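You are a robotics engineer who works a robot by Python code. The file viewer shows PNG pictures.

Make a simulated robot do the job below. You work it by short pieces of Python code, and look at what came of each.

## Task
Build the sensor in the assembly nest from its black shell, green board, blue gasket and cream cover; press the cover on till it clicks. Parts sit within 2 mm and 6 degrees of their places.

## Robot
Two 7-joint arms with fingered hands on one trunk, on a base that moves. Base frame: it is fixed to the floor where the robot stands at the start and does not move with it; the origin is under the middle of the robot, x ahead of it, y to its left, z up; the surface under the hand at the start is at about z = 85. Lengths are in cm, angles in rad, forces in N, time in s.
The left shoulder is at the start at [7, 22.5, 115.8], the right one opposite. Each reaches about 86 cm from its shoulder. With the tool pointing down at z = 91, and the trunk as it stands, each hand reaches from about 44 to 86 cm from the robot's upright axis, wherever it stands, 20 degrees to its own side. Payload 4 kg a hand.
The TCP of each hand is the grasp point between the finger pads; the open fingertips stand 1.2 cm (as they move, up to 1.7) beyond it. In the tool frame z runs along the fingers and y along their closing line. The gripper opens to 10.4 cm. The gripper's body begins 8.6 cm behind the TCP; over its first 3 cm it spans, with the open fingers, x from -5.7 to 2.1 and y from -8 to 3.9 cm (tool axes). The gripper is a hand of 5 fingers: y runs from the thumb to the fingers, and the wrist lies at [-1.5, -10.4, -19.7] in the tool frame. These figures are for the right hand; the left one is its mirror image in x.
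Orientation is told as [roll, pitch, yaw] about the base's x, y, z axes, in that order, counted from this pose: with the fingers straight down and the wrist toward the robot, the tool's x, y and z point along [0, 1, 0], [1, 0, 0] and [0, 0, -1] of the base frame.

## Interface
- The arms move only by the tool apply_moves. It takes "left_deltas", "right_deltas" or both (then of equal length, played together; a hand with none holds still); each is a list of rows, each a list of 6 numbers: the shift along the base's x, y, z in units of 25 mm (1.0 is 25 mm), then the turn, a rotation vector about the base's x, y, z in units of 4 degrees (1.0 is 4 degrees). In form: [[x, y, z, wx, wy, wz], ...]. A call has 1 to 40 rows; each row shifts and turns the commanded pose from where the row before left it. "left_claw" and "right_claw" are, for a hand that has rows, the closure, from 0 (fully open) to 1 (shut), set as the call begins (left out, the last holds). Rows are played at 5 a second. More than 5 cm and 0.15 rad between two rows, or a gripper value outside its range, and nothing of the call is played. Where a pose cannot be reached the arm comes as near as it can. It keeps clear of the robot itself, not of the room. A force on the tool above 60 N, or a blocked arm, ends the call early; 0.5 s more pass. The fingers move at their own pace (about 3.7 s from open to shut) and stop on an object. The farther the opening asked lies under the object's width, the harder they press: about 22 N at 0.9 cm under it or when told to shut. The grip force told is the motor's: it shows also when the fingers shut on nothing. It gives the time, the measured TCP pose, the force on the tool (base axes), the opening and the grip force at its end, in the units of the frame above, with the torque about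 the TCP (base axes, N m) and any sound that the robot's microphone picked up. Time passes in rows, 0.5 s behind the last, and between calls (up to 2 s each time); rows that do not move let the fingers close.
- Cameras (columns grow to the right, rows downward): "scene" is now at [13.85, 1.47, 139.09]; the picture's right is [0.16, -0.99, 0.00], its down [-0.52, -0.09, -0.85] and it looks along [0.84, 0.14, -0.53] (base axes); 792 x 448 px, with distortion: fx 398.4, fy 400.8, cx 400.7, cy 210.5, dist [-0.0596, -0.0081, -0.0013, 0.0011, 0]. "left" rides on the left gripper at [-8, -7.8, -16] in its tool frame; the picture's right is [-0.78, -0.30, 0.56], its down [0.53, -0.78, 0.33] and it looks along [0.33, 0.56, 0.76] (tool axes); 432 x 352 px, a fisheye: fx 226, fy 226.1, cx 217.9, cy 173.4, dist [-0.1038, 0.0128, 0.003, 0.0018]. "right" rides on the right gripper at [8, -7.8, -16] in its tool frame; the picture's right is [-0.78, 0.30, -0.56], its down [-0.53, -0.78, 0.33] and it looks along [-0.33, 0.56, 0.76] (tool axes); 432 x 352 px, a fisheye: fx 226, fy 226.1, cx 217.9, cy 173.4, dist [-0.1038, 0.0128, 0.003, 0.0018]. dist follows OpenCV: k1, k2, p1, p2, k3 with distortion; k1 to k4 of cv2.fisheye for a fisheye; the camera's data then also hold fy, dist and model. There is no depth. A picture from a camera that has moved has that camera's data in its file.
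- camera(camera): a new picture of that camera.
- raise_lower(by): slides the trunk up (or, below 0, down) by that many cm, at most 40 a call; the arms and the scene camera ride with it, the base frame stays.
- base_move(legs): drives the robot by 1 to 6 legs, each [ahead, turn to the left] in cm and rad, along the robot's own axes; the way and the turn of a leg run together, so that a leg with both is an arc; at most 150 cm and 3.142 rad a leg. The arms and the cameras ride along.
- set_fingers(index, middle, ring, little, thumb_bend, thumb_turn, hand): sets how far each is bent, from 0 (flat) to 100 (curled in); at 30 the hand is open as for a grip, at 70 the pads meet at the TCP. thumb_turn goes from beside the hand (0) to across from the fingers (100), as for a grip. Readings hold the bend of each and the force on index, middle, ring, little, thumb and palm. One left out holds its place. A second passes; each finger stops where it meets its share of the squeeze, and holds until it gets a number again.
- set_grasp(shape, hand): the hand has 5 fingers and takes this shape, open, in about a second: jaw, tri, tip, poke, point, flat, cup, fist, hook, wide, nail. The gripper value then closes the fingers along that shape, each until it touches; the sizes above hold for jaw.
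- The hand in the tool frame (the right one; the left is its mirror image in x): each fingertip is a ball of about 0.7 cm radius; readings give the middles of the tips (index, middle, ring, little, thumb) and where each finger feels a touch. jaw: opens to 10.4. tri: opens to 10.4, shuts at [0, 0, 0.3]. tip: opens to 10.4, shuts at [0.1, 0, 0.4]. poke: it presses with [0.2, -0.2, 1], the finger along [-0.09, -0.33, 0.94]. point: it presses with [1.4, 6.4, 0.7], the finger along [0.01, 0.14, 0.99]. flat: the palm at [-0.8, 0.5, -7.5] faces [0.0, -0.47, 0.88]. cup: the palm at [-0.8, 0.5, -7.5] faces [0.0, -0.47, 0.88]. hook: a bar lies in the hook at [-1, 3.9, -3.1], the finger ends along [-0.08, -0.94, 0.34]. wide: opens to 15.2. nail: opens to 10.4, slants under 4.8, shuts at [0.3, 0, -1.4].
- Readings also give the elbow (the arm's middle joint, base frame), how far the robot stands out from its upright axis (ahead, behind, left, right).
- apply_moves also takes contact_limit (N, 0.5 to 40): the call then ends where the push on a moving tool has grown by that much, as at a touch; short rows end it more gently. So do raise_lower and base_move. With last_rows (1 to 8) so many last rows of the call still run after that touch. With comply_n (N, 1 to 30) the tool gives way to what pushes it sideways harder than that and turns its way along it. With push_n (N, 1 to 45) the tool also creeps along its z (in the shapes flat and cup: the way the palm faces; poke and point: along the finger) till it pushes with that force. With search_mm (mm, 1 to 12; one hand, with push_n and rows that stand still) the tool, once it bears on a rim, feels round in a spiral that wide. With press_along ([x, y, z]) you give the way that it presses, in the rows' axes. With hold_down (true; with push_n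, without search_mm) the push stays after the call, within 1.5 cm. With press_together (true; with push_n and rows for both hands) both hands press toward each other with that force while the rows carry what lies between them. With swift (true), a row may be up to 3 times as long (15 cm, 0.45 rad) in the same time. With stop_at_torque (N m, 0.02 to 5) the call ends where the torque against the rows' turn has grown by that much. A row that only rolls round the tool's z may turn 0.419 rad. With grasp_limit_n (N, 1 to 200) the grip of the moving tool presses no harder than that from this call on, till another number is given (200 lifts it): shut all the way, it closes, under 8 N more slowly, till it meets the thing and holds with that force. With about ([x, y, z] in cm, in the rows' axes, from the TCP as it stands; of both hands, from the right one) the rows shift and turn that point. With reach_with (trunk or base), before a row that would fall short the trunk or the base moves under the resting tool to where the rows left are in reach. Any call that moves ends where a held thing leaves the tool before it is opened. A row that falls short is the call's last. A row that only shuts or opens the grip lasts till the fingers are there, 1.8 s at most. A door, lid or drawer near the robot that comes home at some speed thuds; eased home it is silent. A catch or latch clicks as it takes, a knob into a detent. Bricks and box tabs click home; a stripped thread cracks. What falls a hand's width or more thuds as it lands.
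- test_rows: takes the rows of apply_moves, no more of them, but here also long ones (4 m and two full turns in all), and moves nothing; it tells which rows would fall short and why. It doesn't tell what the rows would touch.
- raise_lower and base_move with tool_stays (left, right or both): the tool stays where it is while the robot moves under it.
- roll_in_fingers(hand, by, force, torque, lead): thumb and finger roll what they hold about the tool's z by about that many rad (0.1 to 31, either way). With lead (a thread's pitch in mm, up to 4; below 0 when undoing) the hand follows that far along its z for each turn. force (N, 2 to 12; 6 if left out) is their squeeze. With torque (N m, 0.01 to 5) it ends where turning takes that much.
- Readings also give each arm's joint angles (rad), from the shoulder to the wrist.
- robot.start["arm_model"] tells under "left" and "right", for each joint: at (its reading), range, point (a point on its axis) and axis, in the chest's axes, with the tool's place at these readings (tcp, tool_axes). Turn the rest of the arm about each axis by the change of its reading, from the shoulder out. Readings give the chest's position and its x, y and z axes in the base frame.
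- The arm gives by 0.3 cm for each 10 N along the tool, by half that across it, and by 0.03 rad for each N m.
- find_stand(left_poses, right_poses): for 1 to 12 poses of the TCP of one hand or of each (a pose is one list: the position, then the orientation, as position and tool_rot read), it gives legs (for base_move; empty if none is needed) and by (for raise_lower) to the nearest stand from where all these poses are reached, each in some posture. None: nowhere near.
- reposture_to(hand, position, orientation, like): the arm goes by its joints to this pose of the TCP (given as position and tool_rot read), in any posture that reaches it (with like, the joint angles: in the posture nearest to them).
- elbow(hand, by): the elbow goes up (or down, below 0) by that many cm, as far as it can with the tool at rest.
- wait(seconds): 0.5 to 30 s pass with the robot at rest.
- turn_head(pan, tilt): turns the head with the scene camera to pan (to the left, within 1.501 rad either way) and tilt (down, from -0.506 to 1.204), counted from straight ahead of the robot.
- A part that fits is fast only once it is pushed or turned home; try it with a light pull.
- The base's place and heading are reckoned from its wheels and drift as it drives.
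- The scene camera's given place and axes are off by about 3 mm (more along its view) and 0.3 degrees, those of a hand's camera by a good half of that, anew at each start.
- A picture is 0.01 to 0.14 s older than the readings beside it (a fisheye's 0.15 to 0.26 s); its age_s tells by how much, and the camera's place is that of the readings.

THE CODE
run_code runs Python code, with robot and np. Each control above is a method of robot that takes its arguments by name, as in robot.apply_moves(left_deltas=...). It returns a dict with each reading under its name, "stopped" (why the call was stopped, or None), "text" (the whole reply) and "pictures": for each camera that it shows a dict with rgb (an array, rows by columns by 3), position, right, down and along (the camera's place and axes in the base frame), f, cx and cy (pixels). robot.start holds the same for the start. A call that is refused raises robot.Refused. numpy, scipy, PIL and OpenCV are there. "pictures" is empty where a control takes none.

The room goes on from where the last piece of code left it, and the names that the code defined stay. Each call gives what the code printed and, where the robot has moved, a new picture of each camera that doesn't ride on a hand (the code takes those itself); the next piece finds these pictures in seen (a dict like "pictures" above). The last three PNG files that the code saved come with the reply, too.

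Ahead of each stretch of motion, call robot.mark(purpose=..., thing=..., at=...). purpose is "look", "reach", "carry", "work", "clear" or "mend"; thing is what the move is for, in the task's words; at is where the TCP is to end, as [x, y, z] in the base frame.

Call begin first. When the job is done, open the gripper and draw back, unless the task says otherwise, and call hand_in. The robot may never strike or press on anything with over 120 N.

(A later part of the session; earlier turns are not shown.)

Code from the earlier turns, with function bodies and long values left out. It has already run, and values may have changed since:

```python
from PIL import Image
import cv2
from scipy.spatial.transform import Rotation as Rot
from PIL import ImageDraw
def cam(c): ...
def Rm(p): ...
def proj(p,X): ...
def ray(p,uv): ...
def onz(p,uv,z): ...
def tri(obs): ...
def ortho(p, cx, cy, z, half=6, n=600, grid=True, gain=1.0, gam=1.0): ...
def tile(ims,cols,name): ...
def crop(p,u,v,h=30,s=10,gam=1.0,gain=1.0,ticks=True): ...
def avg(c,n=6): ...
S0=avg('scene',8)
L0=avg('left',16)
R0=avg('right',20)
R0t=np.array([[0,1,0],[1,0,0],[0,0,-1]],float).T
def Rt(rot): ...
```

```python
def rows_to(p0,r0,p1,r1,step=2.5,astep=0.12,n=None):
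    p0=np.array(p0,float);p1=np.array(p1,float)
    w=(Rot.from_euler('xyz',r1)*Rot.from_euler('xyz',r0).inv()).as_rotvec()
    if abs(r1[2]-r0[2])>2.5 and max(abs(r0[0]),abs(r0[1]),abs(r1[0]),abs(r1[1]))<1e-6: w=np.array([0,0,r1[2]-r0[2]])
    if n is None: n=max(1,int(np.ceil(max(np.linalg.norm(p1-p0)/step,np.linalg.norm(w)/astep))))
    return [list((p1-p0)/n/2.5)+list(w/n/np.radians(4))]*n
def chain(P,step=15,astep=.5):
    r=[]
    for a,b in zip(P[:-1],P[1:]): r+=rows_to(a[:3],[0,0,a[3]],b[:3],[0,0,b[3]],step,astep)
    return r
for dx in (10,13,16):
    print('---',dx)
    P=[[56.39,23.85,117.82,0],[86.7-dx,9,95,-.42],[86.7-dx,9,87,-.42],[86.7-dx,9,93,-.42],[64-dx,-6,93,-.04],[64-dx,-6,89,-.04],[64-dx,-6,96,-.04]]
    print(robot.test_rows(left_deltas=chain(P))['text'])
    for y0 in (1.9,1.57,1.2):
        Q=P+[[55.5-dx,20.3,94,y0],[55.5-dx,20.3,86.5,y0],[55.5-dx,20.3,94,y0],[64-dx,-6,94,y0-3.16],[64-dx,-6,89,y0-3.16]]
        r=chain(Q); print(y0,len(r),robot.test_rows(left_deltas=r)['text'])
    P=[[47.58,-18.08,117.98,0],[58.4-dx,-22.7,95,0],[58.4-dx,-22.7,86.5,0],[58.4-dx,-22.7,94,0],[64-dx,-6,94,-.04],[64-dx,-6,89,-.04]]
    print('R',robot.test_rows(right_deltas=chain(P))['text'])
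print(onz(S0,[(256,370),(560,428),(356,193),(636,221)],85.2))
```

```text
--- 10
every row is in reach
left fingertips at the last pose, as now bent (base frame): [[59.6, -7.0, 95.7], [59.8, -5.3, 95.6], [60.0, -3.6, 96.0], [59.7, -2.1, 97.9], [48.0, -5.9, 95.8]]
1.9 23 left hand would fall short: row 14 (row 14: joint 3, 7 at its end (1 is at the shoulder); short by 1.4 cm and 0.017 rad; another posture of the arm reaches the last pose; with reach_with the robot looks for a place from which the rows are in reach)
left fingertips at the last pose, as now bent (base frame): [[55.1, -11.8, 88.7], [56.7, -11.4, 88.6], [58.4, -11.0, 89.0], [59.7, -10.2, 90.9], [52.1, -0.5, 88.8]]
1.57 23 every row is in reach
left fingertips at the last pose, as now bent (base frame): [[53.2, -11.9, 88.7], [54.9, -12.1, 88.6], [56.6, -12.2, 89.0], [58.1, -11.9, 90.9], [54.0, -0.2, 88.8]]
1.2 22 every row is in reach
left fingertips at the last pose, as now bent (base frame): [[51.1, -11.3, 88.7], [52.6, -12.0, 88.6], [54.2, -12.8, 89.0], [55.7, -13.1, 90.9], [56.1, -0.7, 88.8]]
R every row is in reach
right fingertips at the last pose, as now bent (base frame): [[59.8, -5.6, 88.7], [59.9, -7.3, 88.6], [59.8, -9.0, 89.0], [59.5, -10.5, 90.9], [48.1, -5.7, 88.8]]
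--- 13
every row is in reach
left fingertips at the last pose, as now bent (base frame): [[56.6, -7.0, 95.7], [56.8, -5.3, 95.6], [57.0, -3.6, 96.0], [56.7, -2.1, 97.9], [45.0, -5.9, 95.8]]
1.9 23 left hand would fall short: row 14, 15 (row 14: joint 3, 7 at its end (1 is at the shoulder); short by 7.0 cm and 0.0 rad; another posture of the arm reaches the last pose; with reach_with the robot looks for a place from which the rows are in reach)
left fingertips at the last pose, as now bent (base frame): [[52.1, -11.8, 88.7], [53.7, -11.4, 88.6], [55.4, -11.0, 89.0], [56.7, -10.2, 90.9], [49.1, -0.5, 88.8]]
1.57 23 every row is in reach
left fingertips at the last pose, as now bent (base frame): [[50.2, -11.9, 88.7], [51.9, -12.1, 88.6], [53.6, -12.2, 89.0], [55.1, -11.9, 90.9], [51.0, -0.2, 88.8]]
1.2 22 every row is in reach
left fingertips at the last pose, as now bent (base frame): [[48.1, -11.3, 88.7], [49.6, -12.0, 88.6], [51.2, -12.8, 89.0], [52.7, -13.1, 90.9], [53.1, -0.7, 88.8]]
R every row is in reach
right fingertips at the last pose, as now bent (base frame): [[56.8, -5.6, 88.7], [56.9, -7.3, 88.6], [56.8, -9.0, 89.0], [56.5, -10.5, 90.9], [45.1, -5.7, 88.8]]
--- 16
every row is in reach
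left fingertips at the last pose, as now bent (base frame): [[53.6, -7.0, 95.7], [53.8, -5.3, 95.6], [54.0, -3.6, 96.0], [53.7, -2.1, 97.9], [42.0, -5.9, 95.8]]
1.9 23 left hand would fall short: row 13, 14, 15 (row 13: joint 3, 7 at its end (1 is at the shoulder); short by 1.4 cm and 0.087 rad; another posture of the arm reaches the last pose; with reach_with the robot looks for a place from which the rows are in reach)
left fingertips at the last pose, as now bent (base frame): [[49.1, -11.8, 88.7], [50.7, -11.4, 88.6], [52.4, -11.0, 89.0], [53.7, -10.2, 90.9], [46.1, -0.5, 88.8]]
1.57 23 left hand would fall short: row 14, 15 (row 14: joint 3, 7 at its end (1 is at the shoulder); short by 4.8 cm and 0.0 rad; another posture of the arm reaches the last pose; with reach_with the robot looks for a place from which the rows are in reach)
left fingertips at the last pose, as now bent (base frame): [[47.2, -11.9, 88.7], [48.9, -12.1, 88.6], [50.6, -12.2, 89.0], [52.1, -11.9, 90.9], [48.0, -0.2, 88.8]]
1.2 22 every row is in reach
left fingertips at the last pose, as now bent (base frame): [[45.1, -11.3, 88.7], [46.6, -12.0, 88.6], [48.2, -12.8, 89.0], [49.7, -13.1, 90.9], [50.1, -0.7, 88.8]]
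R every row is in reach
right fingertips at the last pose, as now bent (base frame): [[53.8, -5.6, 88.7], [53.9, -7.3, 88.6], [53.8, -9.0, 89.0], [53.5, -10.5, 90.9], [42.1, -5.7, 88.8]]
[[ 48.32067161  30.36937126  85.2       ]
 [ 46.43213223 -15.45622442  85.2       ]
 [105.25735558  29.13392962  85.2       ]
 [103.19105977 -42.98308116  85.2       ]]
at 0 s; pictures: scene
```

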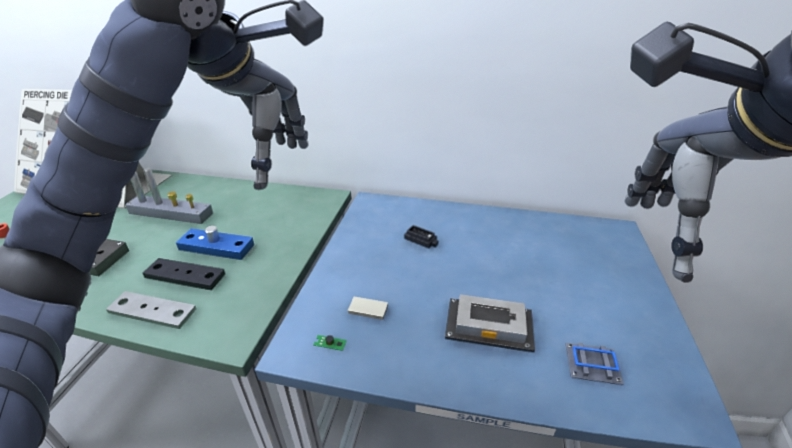

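```python
robot.mark(purpose='reach',thing='black shell',at=[86.7,9,87])
r=robot.base_move(legs=[[11,0]]); print(r['text'])
robot.mark(purpose='look',thing='assembly nest',at=list(map(float,r['left_position'])))
r=robot.turn_head(pan=0.0,tilt=0.88); print(r['text'])
last=r
S1=avg('scene',8); L1=avg('left',16); R1=avg('right',20)
print(S1['position'])
tile([Image.fromarray(L1['rgb']).resize((864,704),Image.BICUBIC),Image.fromarray(R1['rgb']).resize((864,704),Image.BICUBIC)],2,'a.png')
ims=[]
for p in (S1,L1,R1):
    u,v=proj(p,[86.7,9,86]); ims.append(crop(p,u,v,25,10,gam=.55))
tile(ims,3,'b.png')
```

```text
time: 1.6
left_position: [67.39, 23.88, 117.67]
left_tool_rot: [0.0, 0.002, 0.001]
left_ft_force: [0.5, 0.1, -0.5]
left_torque: [0.01, 0.04, 0.01]
left_gripper_width: 10.37
left_gripper_force: 0.0
left_shape: jaw
left_bend: [30.0, 30.0, 30.0, 30.0, 30.0, 97.0]
left_finger forces: [0.0, 0.0, 0.1, 0.1, 0.0, 0.1]
left_fingertips: [[-0.52, 5.8, 0.29], [1.14, 5.86, 0.41], [2.85, 6.04, 0.03], [4.37, 5.78, -1.84], [-0.02, -5.82, 0.24]]
left_joint angles: [1.429, 0.635, -0.607, 1.73, 0.972, -2.011, 0.651]
left_elbow: [44.7, 41.35, 113.49]
right_position: [58.68, -17.93, 117.9]
right_tool_rot: [0.0, 0.003, 0.003]
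right_ft_force: [0.2, 0.3, -0.7]
right_torque: [0.01, 0.03, 0.01]
right_gripper_width: 10.39
right_gripper_force: 0.2
right_shape: jaw
right_bend: [30.0, 30.0, 30.0, 30.0, 30.0, 97.0]
right_finger forces: [0.0, 0.0, 0.0, 0.0, 0.0, 0.1]
right_fingertips: [[0.63, 5.78, 0.35], [-1.11, 5.86, 0.33], [-2.85, 5.88, 0.05], [-4.33, 5.65, -1.91], [-0.02, -5.9, 0.15]]
right_joint angles: [1.653, 0.749, -0.887, 2.023, -1.84, 1.979, -2.065]
right_elbow: [42.79, -43.8, 119.5]
trunk travel left (down, up): [-65.3, 28.7]
robot x, y, heading: [10.67, -0.06, 0.006]
stands out: [64.1, 27.0, 49.2, 51.5]
chest position: [10.96, 0.02, 115.69]
chest axes: [[1.0, 0.0014, -0.0018], [-0.0014, 1.0, -0.0001], [0.0018, 0.0001, 1.0]]
head pan, tilt: [0.166, 0.56]
time: 2.8
left_position: [67.07, 23.87, 117.8]
left_tool_rot: [0.0, 0.0, 0.001]
left_ft_force: [0.9, 0.4, 0.0]
left_torque: [0.0, 0.01, 0.03]
left_gripper_width: 10.37
left_gripper_force: 0.1
left_shape: jaw
left_bend: [30.0, 30.0, 30.0, 30.0, 30.0, 97.0]
left_finger forces: [0.0, 0.0, 0.0, 0.0, 0.1, 0.0]
left_fingertips: [[-0.52, 5.8, 0.29], [1.14, 5.86, 0.41], [2.85, 6.04, 0.03], [4.37, 5.78, -1.84], [-0.02, -5.82, 0.24]]
left_joint angles: [1.429, 0.635, -0.607, 1.73, 0.974, -2.011, 0.651]
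left_elbow: [45.14, 41.11, 113.66]
right_position: [58.38, -18.02, 118.12]
right_tool_rot: [0.0, 0.001, 0.003]
right_ft_force: [-0.9, -1.0, 0.0]
right_torque: [-0.03, 0.01, 0.01]
right_gripper_width: 10.39
right_gripper_force: 0.1
right_shape: jaw
right_bend: [30.0, 30.0, 30.0, 30.0, 30.0, 97.0]
right_finger forces: [0.1, 0.0, 0.0, 0.0, 0.0, 0.0]
right_fingertips: [[0.63, 5.78, 0.35], [-1.11, 5.86, 0.33], [-2.85, 5.88, 0.05], [-4.33, 5.65, -1.91], [-0.02, -5.9, 0.15]]
right_joint angles: [1.653, 0.749, -0.887, 2.023, -1.838, 1.979, -2.065]
right_elbow: [42.79, -43.8, 119.5]
trunk travel left (down, up): [-65.3, 28.7]
robot x, y, heading: [10.65, -0.06, 0.006]
stands out: [63.9, 27.0, 49.2, 51.6]
chest position: [10.83, 0.03, 115.78]
chest axes: [[1.0, 0.0014, -0.0001], [-0.0014, 1.0, 0.0], [0.0001, 0.0, 1.0]]
head pan, tilt: [0.0, 0.881]
[2.3480e+01 3.0000e-02 1.3641e+02]
at 3 s; pictures: scene, a.png, b.png
```

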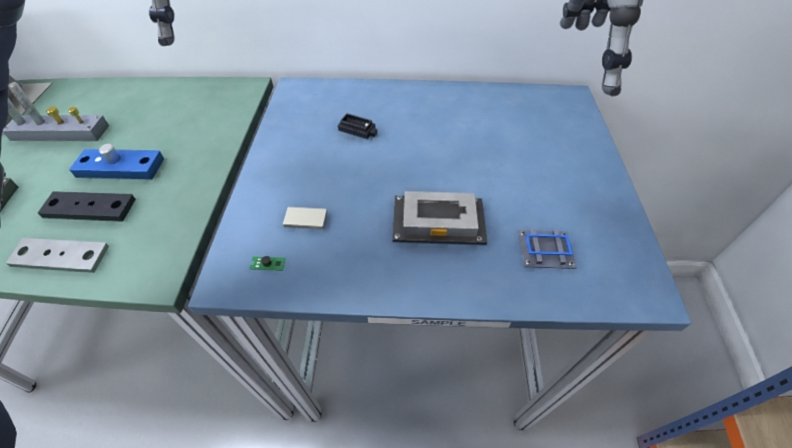

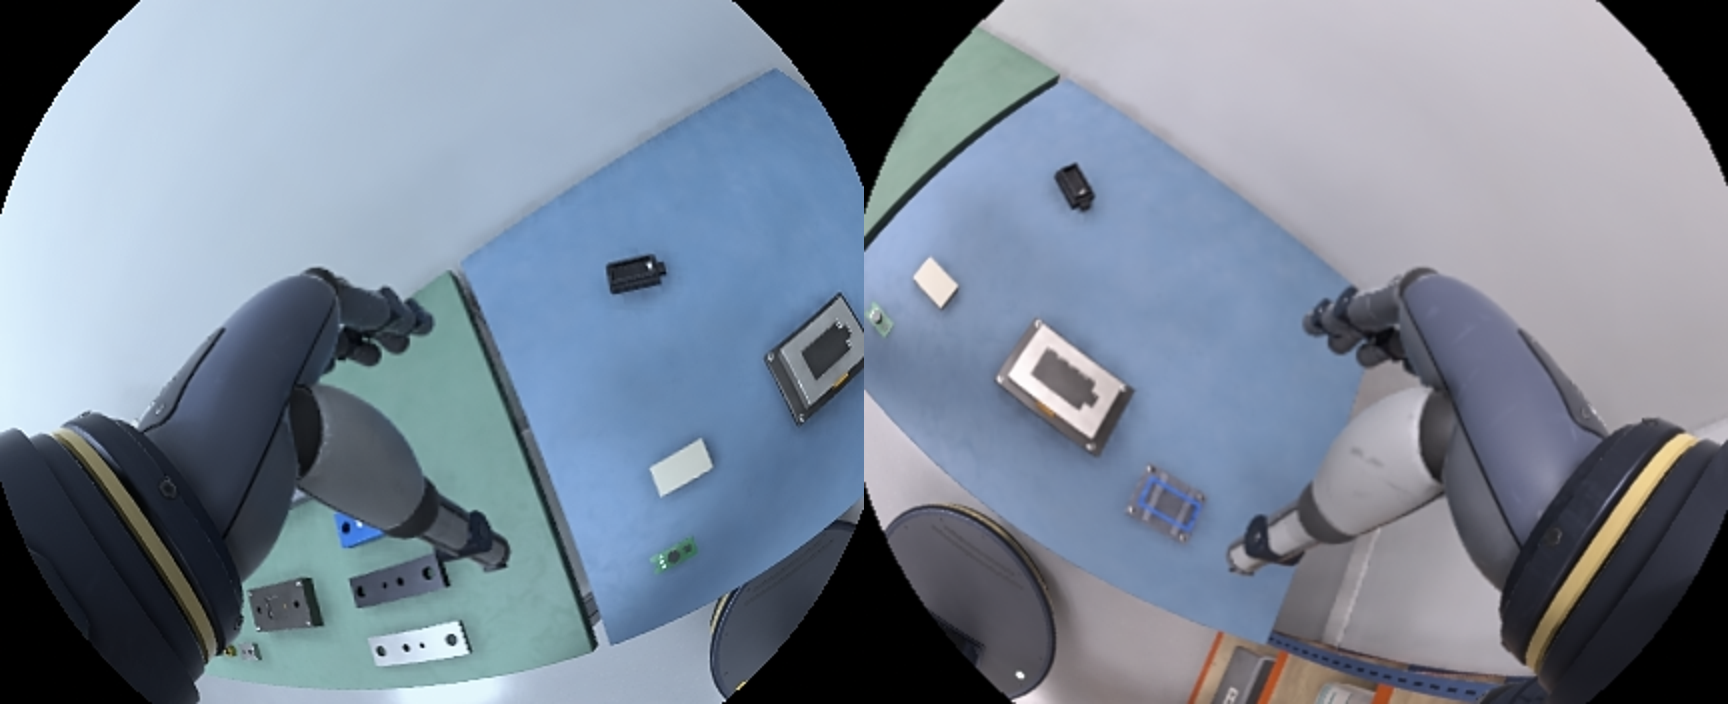

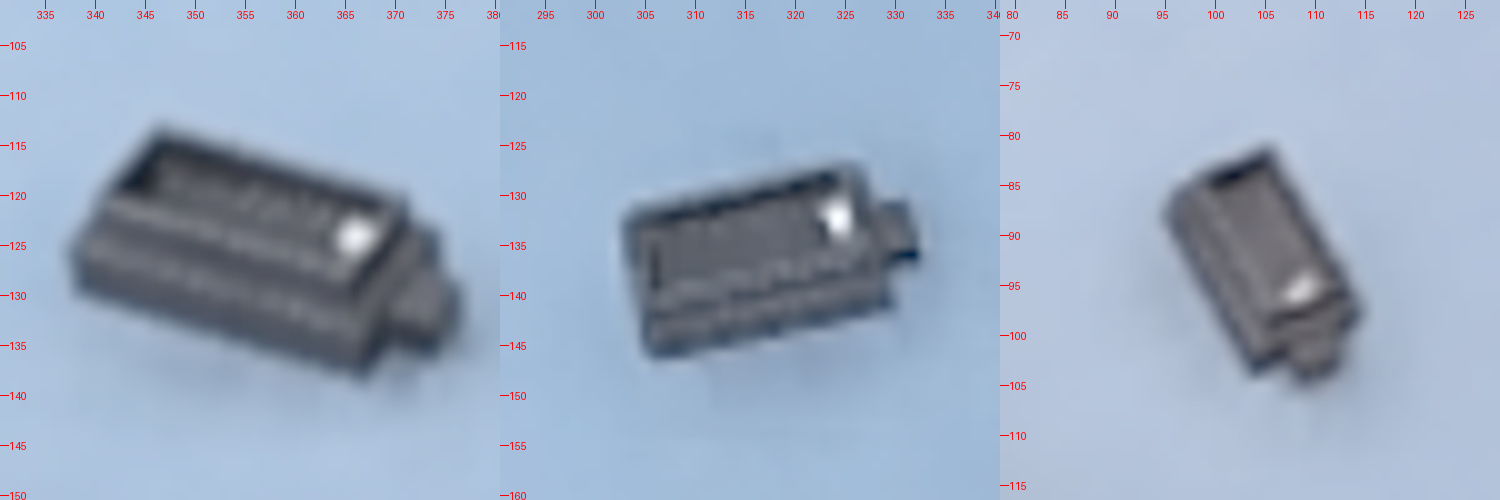

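```python
def brief(r,h):
    keys=['position','tool_rot','ft_force','torque','gripper_width','gripper_force','finger forces','fingertips','joint angles']
    print('t',r.get('time'),'stopped:',r['stopped'])
    std=set(robot.start.keys())
    for k in keys: print(' ',k,r.get(h+'_'+k))
    for k in r:
        if k not in std: print('  *',k,r[k])
def path_rows(W,vmax=3.5,amax=0.13,nmin=3):
    # W: waypoints [x,y,z,roll,pitch,yaw]; rounded corners, eased ends
    W=np.array(W,float)
    P=W.copy()
    for _ in range(4):
        if len(P)<3: break
        Q=[P[0]]
        for i,(a,b) in enumerate(zip(P[:-1],P[1:])):
            if i>0: Q.append(.75*a+.25*b)
            if i<len(P)-2: Q.append(.25*a+.75*b)
        Q.append(P[-1]); P=np.array(Q)
    d=np.diff(P,axis=0); c=np.maximum(np.linalg.norm(d[:,:3],axis=1)/vmax,np.linalg.norm(d[:,3:],axis=1)/amax)+1e-9
    s=np.r_[0,np.cumsum(c)]
    n=nmin
    while True:
        w=np.minimum(1,np.minimum(np.arange(1,n+1),np.arange(n,0,-1))/3.)
        if w.sum()>=s[-1]: break
        n+=1
    t=np.r_[0,np.cumsum(w)]/w.sum()*s[-1]
    T=np.stack([np.interp(t,s,P[:,k]) for k in range(6)],1)
    rows=[]
    for a,b in zip(T[:-1],T[1:]):
        wv=(Rot.from_euler('xyz',b[3:])*Rot.from_euler('xyz',a[3:]).inv()).as_rotvec()
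        rows.append([float(x) for x in np.r_[(b[:3]-a[:3])/2.5,wv/np.radians(4)]])
    return rows
def pose(h,r=None):
    r=r or last
    return np.r_[r[h+'_position'],r[h+'_tool_rot']].astype(float)
def go(h,W,claw=None,vmax=3.5,amax=.13,nmin=3,show=True,**kw):
    global last
    rows=path_rows([pose(h)]+[list(w) for w in W],vmax,amax,nmin)
    a={h+'_deltas':rows}
    if claw is not None: a[h+'_claw']=float(claw)
    last=robot.apply_moves(**a,**kw)
    if show: print(len(rows),'rows'); brief(last,h)
    return last
robot.mark(purpose='reach',thing='black shell',at=[86.8,9.1,86.8])
last=robot.set_grasp(shape='tri',hand='left')
go('left',[[84,11,101,0,0,-.36],[86.8,9.1,91.5,0,0,-.42]],claw=.35)
L2=avg('left',16); L2['tool']=pose('left')
u,v=proj(L2,[86.8,9.1,86])
tile([Image.fromarray(L2['rgb']).resize((864,704),Image.BICUBIC),crop(L2,u,v,44,8,gam=.5)],2,'a.png')
```

```text
13 rows
t 6.8 stopped: None
  position [86.67, 9.04, 91.63]
  tool_rot [-0.002, 0.001, -0.419]
  ft_force [0.9, 0.5, -0.6]
  torque [-0.02, 0.0, 0.02]
  gripper_width 6.78
  gripper_force 0.0
  finger forces [0.0, 0.0, 0.0, 0.0, 0.0, 0.0]
  fingertips [[-0.91, 4.06, 0.34], [0.9, 4.05, 0.41], [2.52, -0.74, -5.6], [3.58, -0.85, -6.19], [-0.07, -4.26, 0.33]]
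  joint angles [1.265, 0.173, -0.915, 0.787, 0.904, -1.101, 0.038]
  * left joints allow a turn about the tool's z of [0.349, -1.222]
at 7 s; pictures: scene, a.png
```

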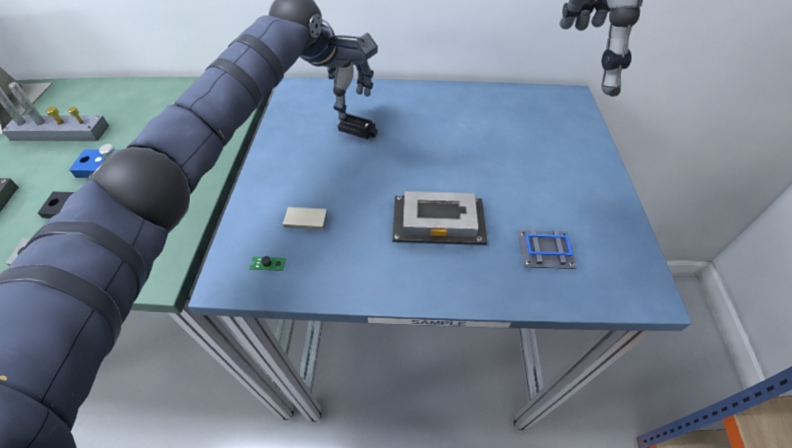

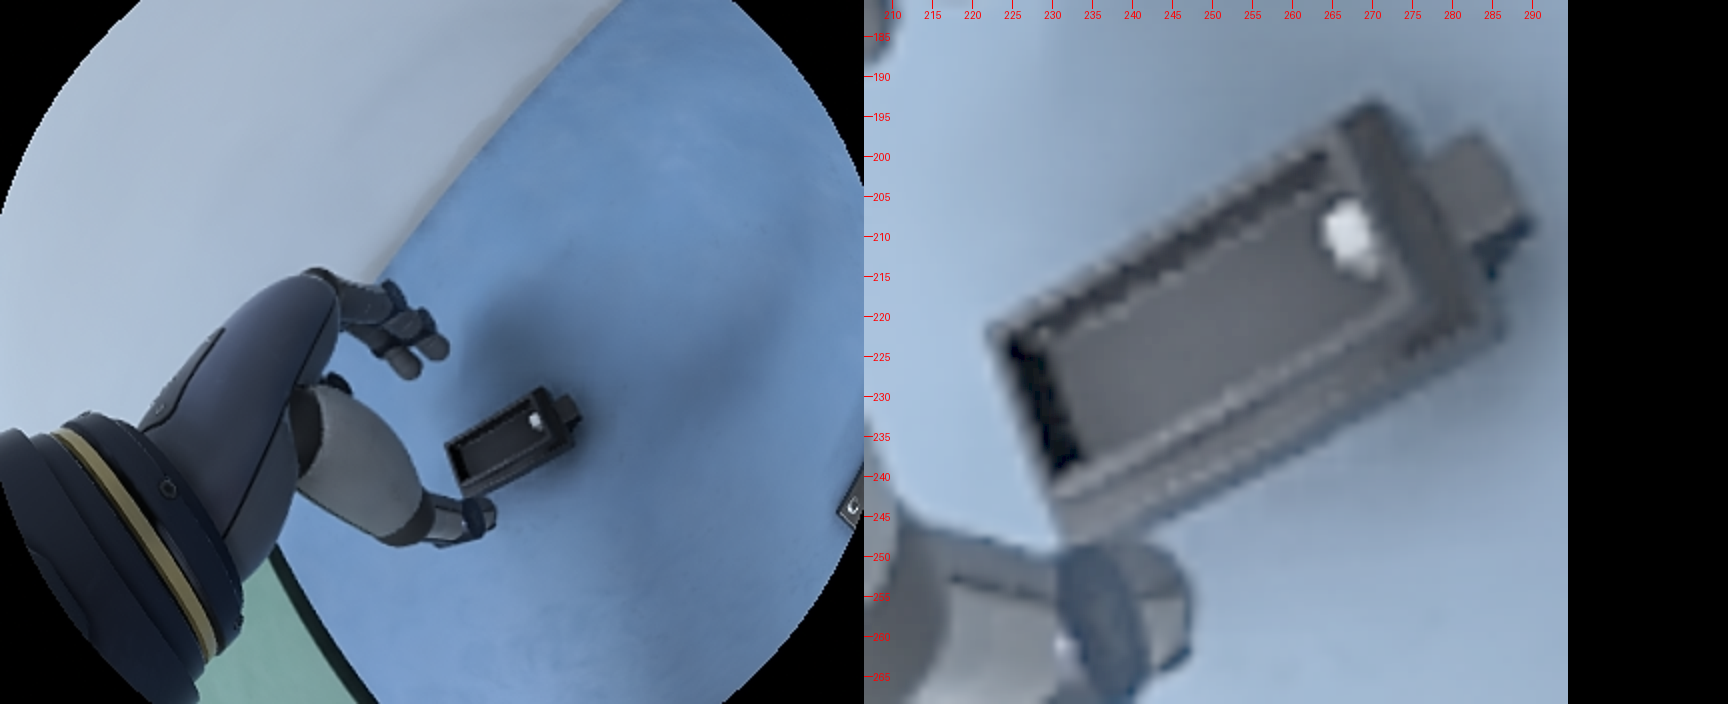

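```python
import time
def rz(a): c,s=np.cos(a),np.sin(a); return np.array([[c,-s,0],[s,c,0],[0,0,1]])
# a box: (R, t, lo, hi) in an object's frame; object x = short axis (base x at yaw 0), y = long axis, nose toward -y
def B(R,t,x0,x1,y0,y1,z0,z1,g=None): return (R,np.array(t,float),np.array([x0,y0,z0],float),np.array([x1,y1,z1],float),g)
def corners(b):
    R,t,lo,hi=b[:4]
    return np.array([[x,y,z] for x in (lo[0],hi[0]) for y in (lo[1],hi[1]) for z in (lo[2],hi[2])])@R.T+t
def shell_boxes(R,t,d):
    a1,b1,h1,a2,b2,h2,w,hf=[d[k] for k in 'a1 b1 h1 a2 b2 h2 w hf'.split()]
    L=[B(R,t,-b1,-b2,-a1,a1,0,h1,'fl'),B(R,t,b2,b1,-a1,a1,0,h1,'fl'),B(R,t,-b2,b2,-a1,-a2,0,h1,'fl'),B(R,t,-b2,b2,a2,a1,0,h1,'fl'),
       B(R,t,-b2,-b2+w,-a2,a2,0,h2,'w1'),B(R,t,b2-w,b2,-a2,a2,0,h2,'w2'),B(R,t,-b2+.001,b2-.001,-a2-.001,-a2+w,0,h2,'w3'),B(R,t,-b2+.001,b2-.001,a2-w,a2+.001,0,h2,'w4'),
       B(R,t,-b2+.01,b2-.01,-a2+.01,a2-.01,0,hf,'floor'),B(R,t,-d['nb'],d['nb'],-a1-d['nl'],-a1,0,d['nh'],'nose'),
       B(R,t,-d['kb'],d['kb'],-a2+w,-a2+w+d['kl'],0,d['kh'],'key')]
    return L
class View:
    def __init__(s,p,boxes,pad=5,ss=4,sig=.6,mask=None,gam=.6):
        s.p=p; s.ss=ss; s.sig=sig; s.gam=gam
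        uv=np.vstack([proj(p,corners(b)) for b in boxes]); H,W=p['rgb'].shape[:2]
        s.u0,s.v0=np.maximum(0,np.floor(uv.min(0)-pad)).astype(int); s.u1,s.v1=np.minimum([W,H],np.ceil(uv.max(0)+pad+1)).astype(int)
        s.w=s.u1-s.u0; s.h=s.v1-s.v0
        uu=s.u0-.5+(np.arange(s.w*ss)+.5)/ss; vv=s.v0-.5+(np.arange(s.h*ss)+.5)/ss
        U,V=np.meshgrid(uu,vv); rs=np.random.RandomState(0)
        U=U+rs.uniform(-.5,.5,U.shape)/ss; V=V+rs.uniform(-.5,.5,U.shape)/ss
        s.dc=(ray(p,np.c_[U.ravel(),V.ravel()])@Rm(p).T).astype(np.float32)
        s.img=p['rgb'][s.v0:s.v1,s.u0:s.u1].astype(float)
        m=np.zeros((s.h,s.w),np.uint8); cv2.fillConvexPoly(m,cv2.convexHull(np.round(uv-[s.u0,s.v0]).astype(np.int32)),1)
        m=cv2.dilate(m,cv2.getStructuringElement(cv2.MORPH_ELLIPSE,(2*pad-1,2*pad-1)))>0
        if mask is not None: m&=~mask[s.v0:s.v1,s.u0:s.u1]
        s.m=m
        y,x=np.mgrid[0:s.h,0:s.w]; s.x=(x/s.w*2-1); s.y=(y/s.h*2-1)
    def labels(s,boxes,pos=None,Rc=None):
        pos=s.p['position'] if pos is None else pos; Rc=Rm(s.p) if Rc is None else Rc
        best=np.full(len(s.dc),1e9,np.float32); lab=np.zeros(len(s.dc),np.int16); G={}; cache={}
        for i,(R,t,lo,hi,g) in enumerate(boxes):
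            gi=G.setdefault(g if g is not None else i,len(G))
            if id(R) not in cache: cache[id(R)]=(1/((Rc@R).T.astype(np.float32)@s.dc.T))
            inv=cache[id(R)]; o=(pos-t)@R
            t1=(lo-o).astype(np.float32)[:,None]*inv; t2=(hi-o).astype(np.float32)[:,None]*inv
            tn=np.minimum(t1,t2); tf=np.maximum(t1,t2)
            tN=np.maximum(np.maximum(tn[0],tn[1]),tn[2]); tF=np.minimum(np.minimum(tf[0],tf[1]),tf[2])
            hit=np.nonzero((tN<tF)&(tN<best))[0]
            best[hit]=tN[hit]; lab[hit]=1+3*gi+np.argmax(tn[:,hit],0)
        return lab.reshape(s.h*s.ss,s.w*s.ss),1+3*len(G)
    def render(s,boxes,pos=None,Rc=None):
        lab,n=s.labels(boxes,pos,Rc)
        if not hasattr(s,'pix'):
            yy,xx=np.mgrid[0:s.h*s.ss,0:s.w*s.ss]; s.pix=((yy//s.ss)*s.w+xx//s.ss).ravel()
        C=np.bincount(lab.ravel().astype(np.int64)*(s.h*s.w)+s.pix,minlength=n*s.h*s.w).reshape(n,s.h,s.w)/s.ss**2
        cols=[];reg=[]
        for k in range(n):
            if C[k].max()==0: continue
            c=cv2.GaussianBlur(C[k],(0,0),s.sig,borderType=cv2.BORDER_REPLICATE)
            cols.append(c); reg.append(1e-3)
            cols+= [c*s.x,c*s.y]; reg+=[.01 if k==0 else 1.]*2
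            if k==0: cols+=[c*s.x**2,c*s.y**2,c*s.x*s.y]; reg+=[.01]*3
        A=np.stack(cols,-1); Am=A[s.m]; mu=s.img[s.m].mean(0)
        co=np.linalg.solve(Am.T@Am+np.diag(reg),Am.T@(s.img[s.m]-mu))
        return A@co+mu
    def res(s,boxes,pos=None,Rc=None):
        d=(s.render(boxes,pos,Rc)-s.img)[s.m]
        wt=((s.img[s.m].mean(1)+15)/128)**(s.gam-1)
        return (d*wt[:,None]).ravel()
    def show(s,boxes,pos=None,Rc=None,size=420,gam=.55):
        r=s.render(boxes,pos,Rc); r[~s.m]=0; k=size/max(s.w,s.h)
        f=lambda a:Image.fromarray((255*(np.clip(a,0,255)/255)**gam).astype(np.uint8)).resize((int(s.w*k),int(s.h*k)),Image.BICUBIC)
        return [f(s.img),f(r)]
def lm(fun,x0,steps,it=12,verbose=False):
    x=np.array(x0,float); steps=np.array(steps,float); r=fun(x); lam=1e-3
    for k in range(it):
        J=np.stack([(fun(x+np.eye(len(x))[i]*steps[i])-fun(x-np.eye(len(x))[i]*steps[i]))/2 for i in range(len(x))],1)
        H=J.T@J; g=J.T@r; ok=False
        for _ in range(6):
            dx=-np.linalg.solve(H+lam*np.diag(np.diag(H)+1e-6),g); dx=dx/max(1,np.abs(dx).max()/6)
            r2=fun(x+dx*steps)
            if r2@r2<r@r: imp=1-(r2@r2)/(r@r); x=x+dx*steps; r=r2; lam/=3; ok=True; break
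            lam*=8
        if verbose: print(k,np.sqrt(np.mean(r**2)))
        if not ok or imp<1e-3: break
    sd=np.sqrt(np.diag(np.linalg.pinv(H))*np.mean(r**2))*steps
    return x,sd,np.sqrt(np.mean(r**2))
def polymask(p,polys):
    m=np.zeros(p['rgb'].shape[:2],np.uint8)
    for q in polys: cv2.fillPoly(m,[np.round(q).astype(np.int32)],1)
    return m>0
print(tri([(L2,(221.5,221)),(L1,(302.5,131))]),tri([(L2,(266,195.5)),(L1,(325,126.5))]),tri([(L2,(275.5,218.5)),(S1,(365.5,128.5))]),tri([(L2,(286,223)),(S1,(367,139)),(L1,(330,141))]))
SD=dict(a1=3.2,b1=1.75,h1=.8,a2=2.85,b2=1.4,h2=1.7,w=.2,hf=.7,nb=.65,nl=1.0,nh=.7,kb=.3,kl=.45,kh=1.5)
bx=shell_boxes(rz(-.42),[86.8,9.1,85.25],SD)
def wire(p,boxes,h=44,s=8,gam=.55,at=None,pts=None):
    uv=np.vstack([proj(p,corners(b)) for b in boxes]); u,v=np.round((uv.min(0)+uv.max(0))/2 if at is None else at)
    im=crop(p,u,v,h,s,gam=gam); d=ImageDraw.Draw(im)
    for b in boxes:
        c=(proj(p,corners(b))-[u-h,v-h]+.5)*s
        for i in range(8):
            for j in (1,2,4):
                if not i&j: d.line([tuple(c[i]),tuple(c[i|j])],fill=(255,255,0) if (i&1 and j!=1) else (0,150,0))
    if pts is not None:
        for c in (proj(p,np.array(pts))-[u-h,v-h]+.5)*s: d.ellipse([c[0]-3,c[1]-3,c[0]+3,c[1]+3],fill=(255,0,255))
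    return im
tile([wire(L2,bx),wire(L1,bx,22,16)],2,'a.png')
```

```text
(array([90.19274339, 11.132803  , 85.92543565]), [0.1, 0.1]) (array([87.33171557,  5.62983906, 86.3830471 ]), [0.04, 0.04]) (array([84.48898693,  6.86390027, 87.18757143]), [0.1, 0.1]) (array([84.05264873,  6.69388312, 84.96903318]), [0.07, 0.1, 0.03])
at 7 s; pictures: a.png
```

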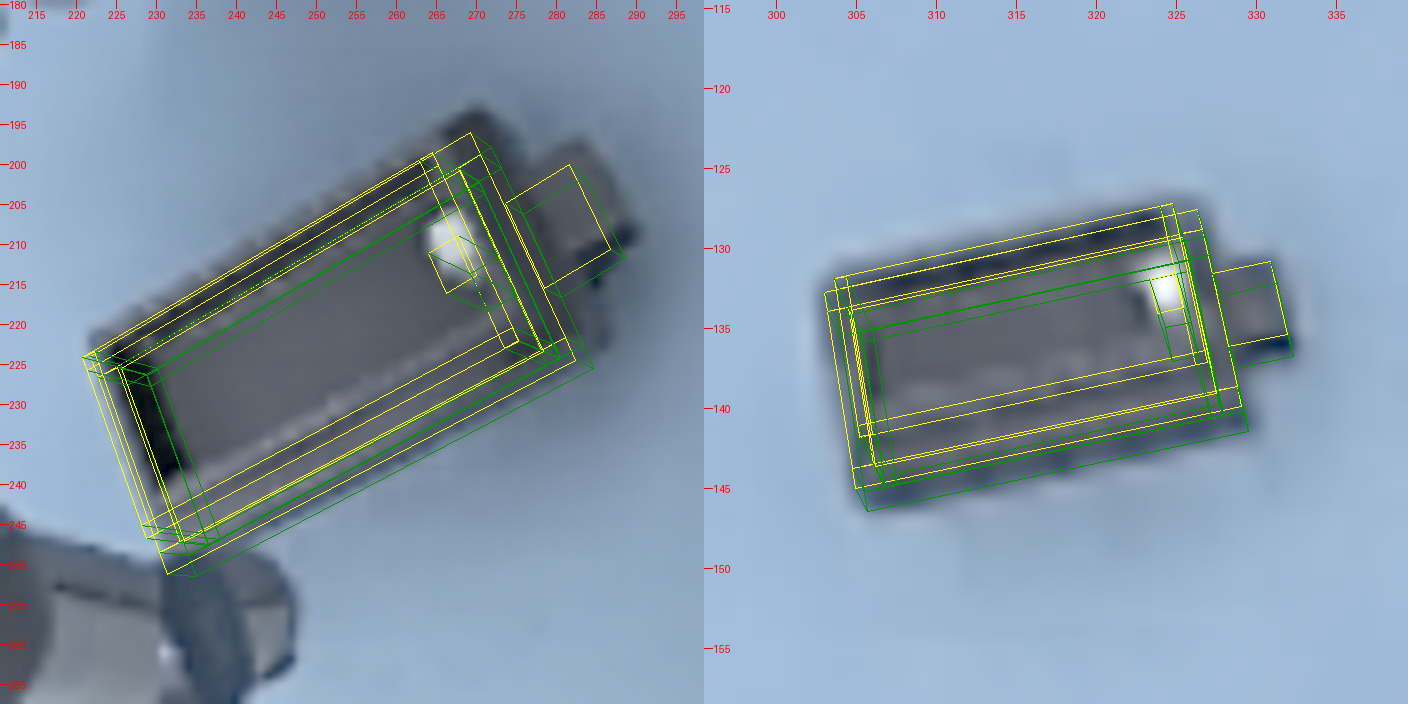

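```python
t0=time.time()
m2=polymask(L2,[np.array([[205,243],[230,247],[243,246],[250,252],[250,275],[205,275]])])
bx=shell_boxes(rz(-.42),[87.0,9.0,85.2],SD)
VS=[View(L2,bx,mask=m2,ss=4),View(L1,bx,ss=6,pad=4),View(L0,bx,ss=6,pad=4),View(S1,bx,ss=5,pad=4,sig=.8),View(S0,bx,ss=5,pad=4,sig=.8),View(R1,bx,ss=6,pad=4,sig=.7)]
keys=list(SD)
def unpack(x):
    d=dict(zip(keys,x[:len(keys)])); yaw=x[len(keys)]; xy=x[len(keys)+1:].reshape(-1,2)
    return [shell_boxes(rz(yaw),[q[0],q[1],85.2],d) for q in xy]
xy=[]
for V in VS:
    x,sd,e=lm(lambda x:V.res(shell_boxes(rz(x[2]),[x[0],x[1],85.2],SD)),[87,9,-.42],[.06,.06,.02],8); print(x.round(3),e); xy+=list(x[:2])
x0=np.r_[[SD[k] for k in keys],-.42,xy]
f=lambda x:np.concatenate([V.res(b) for V,b in zip(VS,unpack(x))])
x,sd,e=lm(f,x0,[.035]*len(keys)+[.01]+[.035]*len(xy),10)
print({k:(round(a,2),round(b,3)) for k,a,b in zip(keys,x,sd)},x[len(keys):].round(3),e,time.time()-t0)
SD1=dict(zip(keys,x[:len(keys)])); xs=x
tile(sum([V.show(b,size=360) for V,b in zip(VS,unpack(x))],[]),4,'a.png')
```

```text
[86.979  8.846 -0.414] 11.018616053300432
[86.835  9.093 -0.406] 11.828112055927852
[86.968  9.053 -0.421] 12.250665561702585
[86.971  9.097 -0.414] 14.376599039190381
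[87.236  9.26  -0.417] 12.087757512461
[86.777  8.773 -0.416] 8.87586562606938
{'a1': (np.float64(3.29), np.float64(0.002)), 'b1': (np.float64(1.76), np.float64(0.002)), 'h1': (np.float64(1.24), np.float64(0.004)), 'a2': (np.float64(2.77), np.float64(0.002)), 'b2': (np.float64(1.34), np.float64(0.002)), 'h2': (np.float64(2.09), np.float64(0.003)), 'w': (np.float64(0.2), np.float64(0.002)), 'hf': (np.float64(1.08), np.float64(0.006)), 'nb': (np.float64(0.72), np.float64(0.003)), 'nl': (np.float64(0.99), np.float64(0.004)), 'nh': (np.float64(0.99), np.float64(0.007)), 'kb': (np.float64(0.28), np.float64(0.003)), 'kl': (np.float64(0.45), np.float64(0.003)), 'kh': (np.float64(2.02), np.float64(0.004))} [-0.419 86.785  8.739 86.712  9.063 86.771  9.037 86.739  9.054 87.076
  9.251 86.644  8.696] 7.416304934016127 8.177653551101685
at 7 s; pictures: a.png
```

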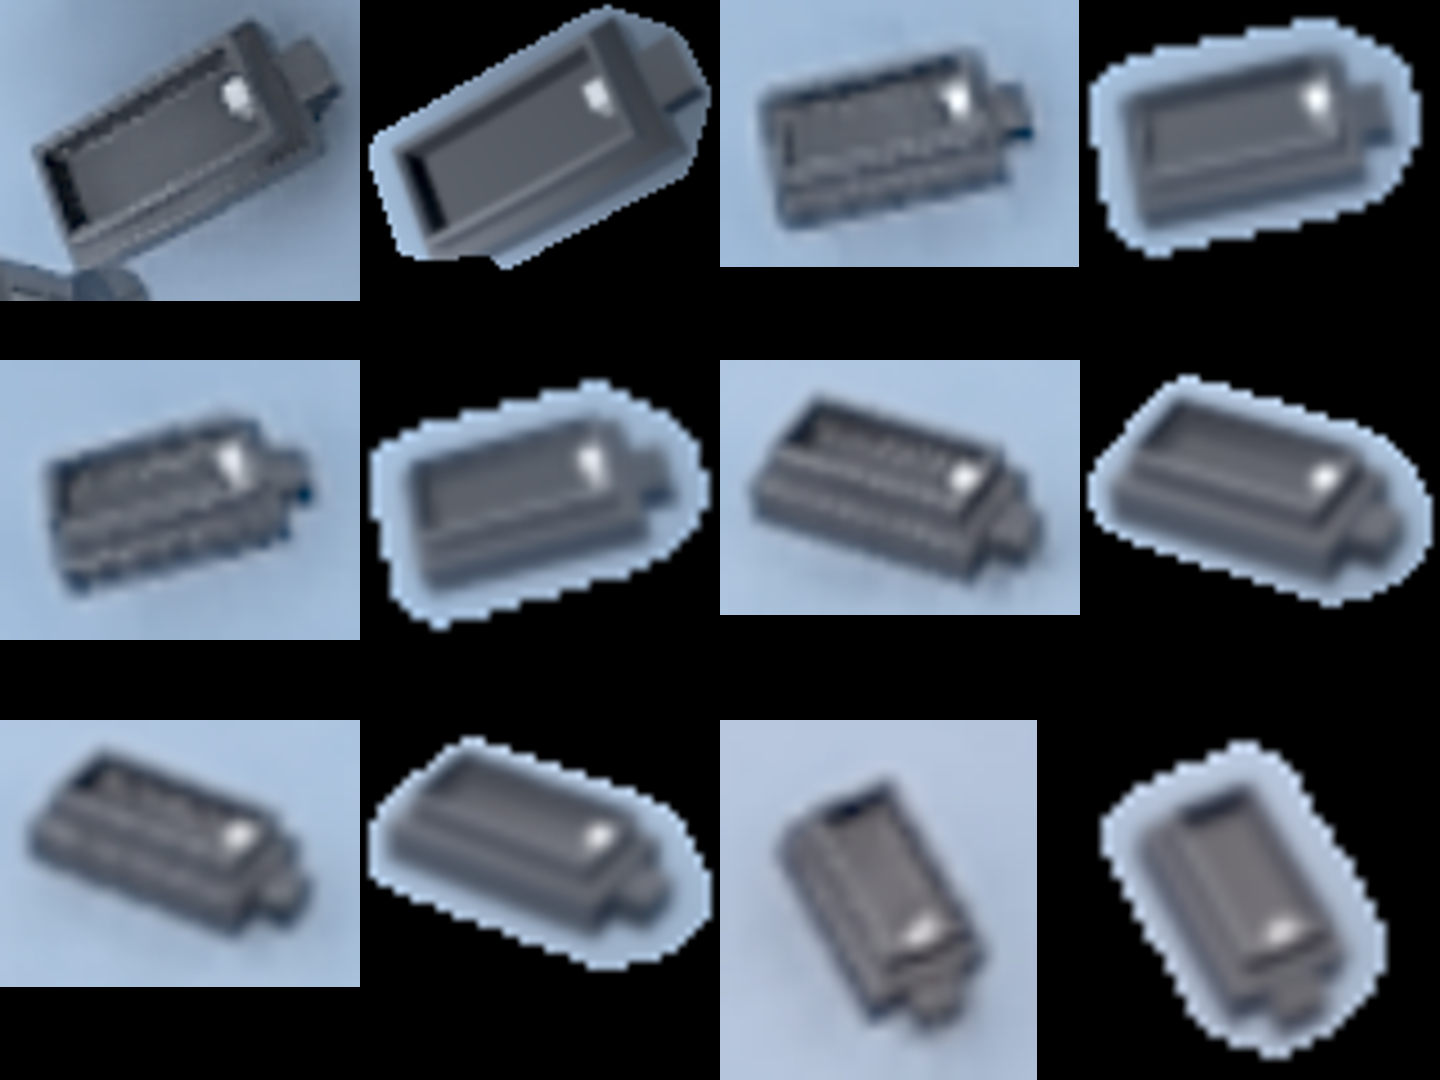

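```python
def nest_boxes(R,t,d):   # origin: pocket centre at the nest's top
    pa,pb,dp,nb,nl,y0,y1,b,H,P0,P1,Pb,Ph=[d[k] for k in 'pa pb dp nb nl y0 y1 b H P0 P1 Pb Ph'.split()]
    e=.002
    return [B(R,t,-b,-pb,y0,y1,-H,0,'blk'),B(R,t,pb,b,y0,y1,-H,0,'blk'),B(R,t,-pb,pb,pa,y1,-H,0,'blk'),B(R,t,-pb,-nb,y0,-pa,-H,0,'blk'),B(R,t,nb,pb,y0,-pa,-H,0,'blk'),B(R,t,-nb,nb,y0,-pa-nl,-H,0,'blk'),
      B(R,t,-pb,pb,-pa-nl,pa,-H,-dp,'floor'),B(R,t,pb-e,pb,-pa,pa,-dp,-e,'wl'),B(R,t,-pb,pb,pa-e,pa,-dp,-e,'wl'),
      B(R,t,-Pb,Pb,P0,P1,-H-Ph,-H,'plate'),B(R,t,-b-d['ot'],-b,d['o0'],d['o1'],-d['oz1'],-d['oz0'],'or')]+[B(R,t,sx*(Pb-d['sm'])-.27,sx*(Pb-d['sm'])+.27,y-.27,y+.27,-H,-H+.15,'sc') for sx in(-1,1) for y in (P0+d['sm'],P1-d['sm'])]
ND=dict(pa=3.3,pb=1.82,dp=.4,nb=.75,nl=1.05,y0=-6.1,y1=5.4,b=3.75,H=2.1,P0=-7.3,P1=6.7,Pb=4.7,Ph=.5,ot=.3,o0=-1.2,o1=1.2,oz0=.3,oz1=1.3,sm=.8)
def cover_boxes(R,t,d): return [B(R,t,-d['b'],d['b'],-d['a'],d['a'],0,d['h'],'c')]
CD=dict(a=3.3,b=1.8,h=1.0)
def gasket_boxes(R,t,d):
    a,b,w,h=[d[k] for k in 'a b w h'.split()]; w2=d.get('w2',w)
    return [B(R,t,-b,-b+w,-a,a,0,h,'g'),B(R,t,b-w,b,-a,a,0,h,'g'),B(R,t,-b+w,b-w,-a,-a+w2,0,h,'g'),B(R,t,-b+w,b-w,a-w2,a,0,h,'g')]
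def board_boxes(R,t,d):  # notch toward -y
    a,b,h,nb,nl,cr,ch,cy=[d[k] for k in 'a b h nb nl cr ch cy'.split()]
    L=[B(R,t,-b,b,-a+nl,a,0,h,'b'),B(R,t,-b,-nb,-a,-a+nl,0,h,'b'),B(R,t,nb,b,-a,-a+nl,0,h,'b'),B(R,t,-d['q'],d['q'],d['qy']-d['q'],d['qy']+d['q'],h,h+.1,'chip')]
    L+=[B(R,t,x-.13,x+.13,d['py']-.2,d['py']+.2,h,h+.02,'pad') for x in (-d['px'],0,d['px'])]
    tc=np.array(t)+R@[0,cy,0]
    for k in range(6):
        Rk=R@rz(k*np.pi/6); w=cr*np.tan(np.pi/12); L.append(B(Rk,tc,-cr,cr,-w,w,h,ch,'can'))
    return L
BD=dict(a=2.55,b=1.1,h=.16,nb=.38,nl=.5,cr=.68,ch=1.3,cy=0.,q=.38,qy=1.6,py=-1.5,px=.62)
def fitdims(fn,D,pics,pos,yaw,it=10,fix=(),masks=None,st=.035):
    bx=fn(rz(yaw),pos,D); Vs=[View(p,bx,ss=4,pad=4,sig=.8 if p['model']=='radial' else .6,mask=None if masks is None else masks[i]) for i,p in enumerate(pics)]
    ks=[k for k in D if k not in fix]; xy=[]; ys=[]
    for V in Vs:
        x,sd,e=lm(lambda x:V.res(fn(rz(x[2]),[x[0],x[1],pos[2]],D)),[pos[0],pos[1],yaw],[.06,.06,.02],8); xy+=list(x[:2]); ys.append(x[2])
    def un(x):
        d=dict(D); d.update(zip(ks,x[:len(ks)])); R=rz(x[len(ks)])
        return [fn(R,[q[0],q[1],pos[2]],d) for q in x[len(ks)+1:].reshape(-1,2)],d
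    memo={}
    def f(x):
        out=[]
        for i,(V,b) in enumerate(zip(Vs,un(x)[0])):
            key=(i,)+tuple(x[:len(ks)+1])+tuple(x[len(ks)+1+2*i:len(ks)+3+2*i])
            if key not in memo: memo[key]=V.res(b)
            out.append(memo[key])
        return np.concatenate(out)
    x,sd,e=lm(f,np.r_[[D[k] for k in ks],np.mean(ys),xy],[st]*len(ks)+[.01]+[st]*len(xy),it)
    bs,d=un(x); XY=x[len(ks)+1:].reshape(-1,2)
    print({k:round(float(v),2) for k,v in d.items()},'yaw',x[len(ks)].round(4),np.round(ys,3),'\n',XY.round(2).tolist(),round(e,1))
    return d,x[len(ks)],XY,sum([V.show(b,size=300,gam=.8) for V,b in zip(Vs,bs)],[])
t0=time.time()
PICS=[S0,L0,R0,S1,L1,R1]
ND1,nyaw,nXY,im1=fitdims(nest_boxes,ND,[S0,L0,R0,S1,R1],[64,-5.75,87.8],-.04,8)
CD1,cyaw,cXY,im2=fitdims(cover_boxes,CD,PICS,[63.85,15.8,85.2],-.06)
BD1,byaw,bXY,im3=fitdims(board_boxes,BD,PICS[:5],[55.55,20.3,85.2],np.pi-.02,fix=('h',))
print(time.time()-t0)
tile(im1,4,'a.png'); tile(im2+im3,6,'b.png')
```

```text
{'pa': 3.37, 'pb': 1.85, 'dp': 0.75, 'nb': 0.79, 'nl': 1.05, 'y0': -6.06, 'y1': 5.47, 'b': 3.65, 'H': 2.24, 'P0': -7.71, 'P1': 7.14, 'Pb': 4.64, 'Ph': 0.53, 'ot': 0.48, 'o0': -1.21, 'o1': 1.13, 'oz0': 0.35, 'oz1': 1.59, 'sm': 0.73} yaw -0.0362 [-0.038 -0.029 -0.035 -0.038 -0.039] 
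 [[64.23, -5.66], [64.08, -5.93], [63.93, -6.06], [63.94, -5.79], [63.78, -6.13]] 8.9
{'a': 3.31, 'b': 1.85, 'h': 0.64} yaw -0.0571 [-0.061 -0.057 -0.053 -0.062 -0.057 -0.05 ] 
 [[64.28, 15.98], [64.03, 15.73], [63.98, 15.92], [64.0, 15.82], [63.87, 15.75], [63.85, 15.86]] 6.8
{'a': 2.56, 'b': 1.07, 'h': 0.16, 'nb': 0.43, 'nl': 0.47, 'cr': 0.68, 'ch': 1.11, 'cy': -0.01, 'q': 0.4, 'qy': 1.57, 'py': -1.47, 'px': 0.61} yaw 3.1024 [3.097 3.098 3.101 3.102 3.111] 
 [[55.6, 20.51], [55.54, 20.19], [55.38, 19.95], [55.35, 20.29], [55.41, 20.19]] 5.9
16.090612649917603
at 7 s; pictures: a.png, b.png
```

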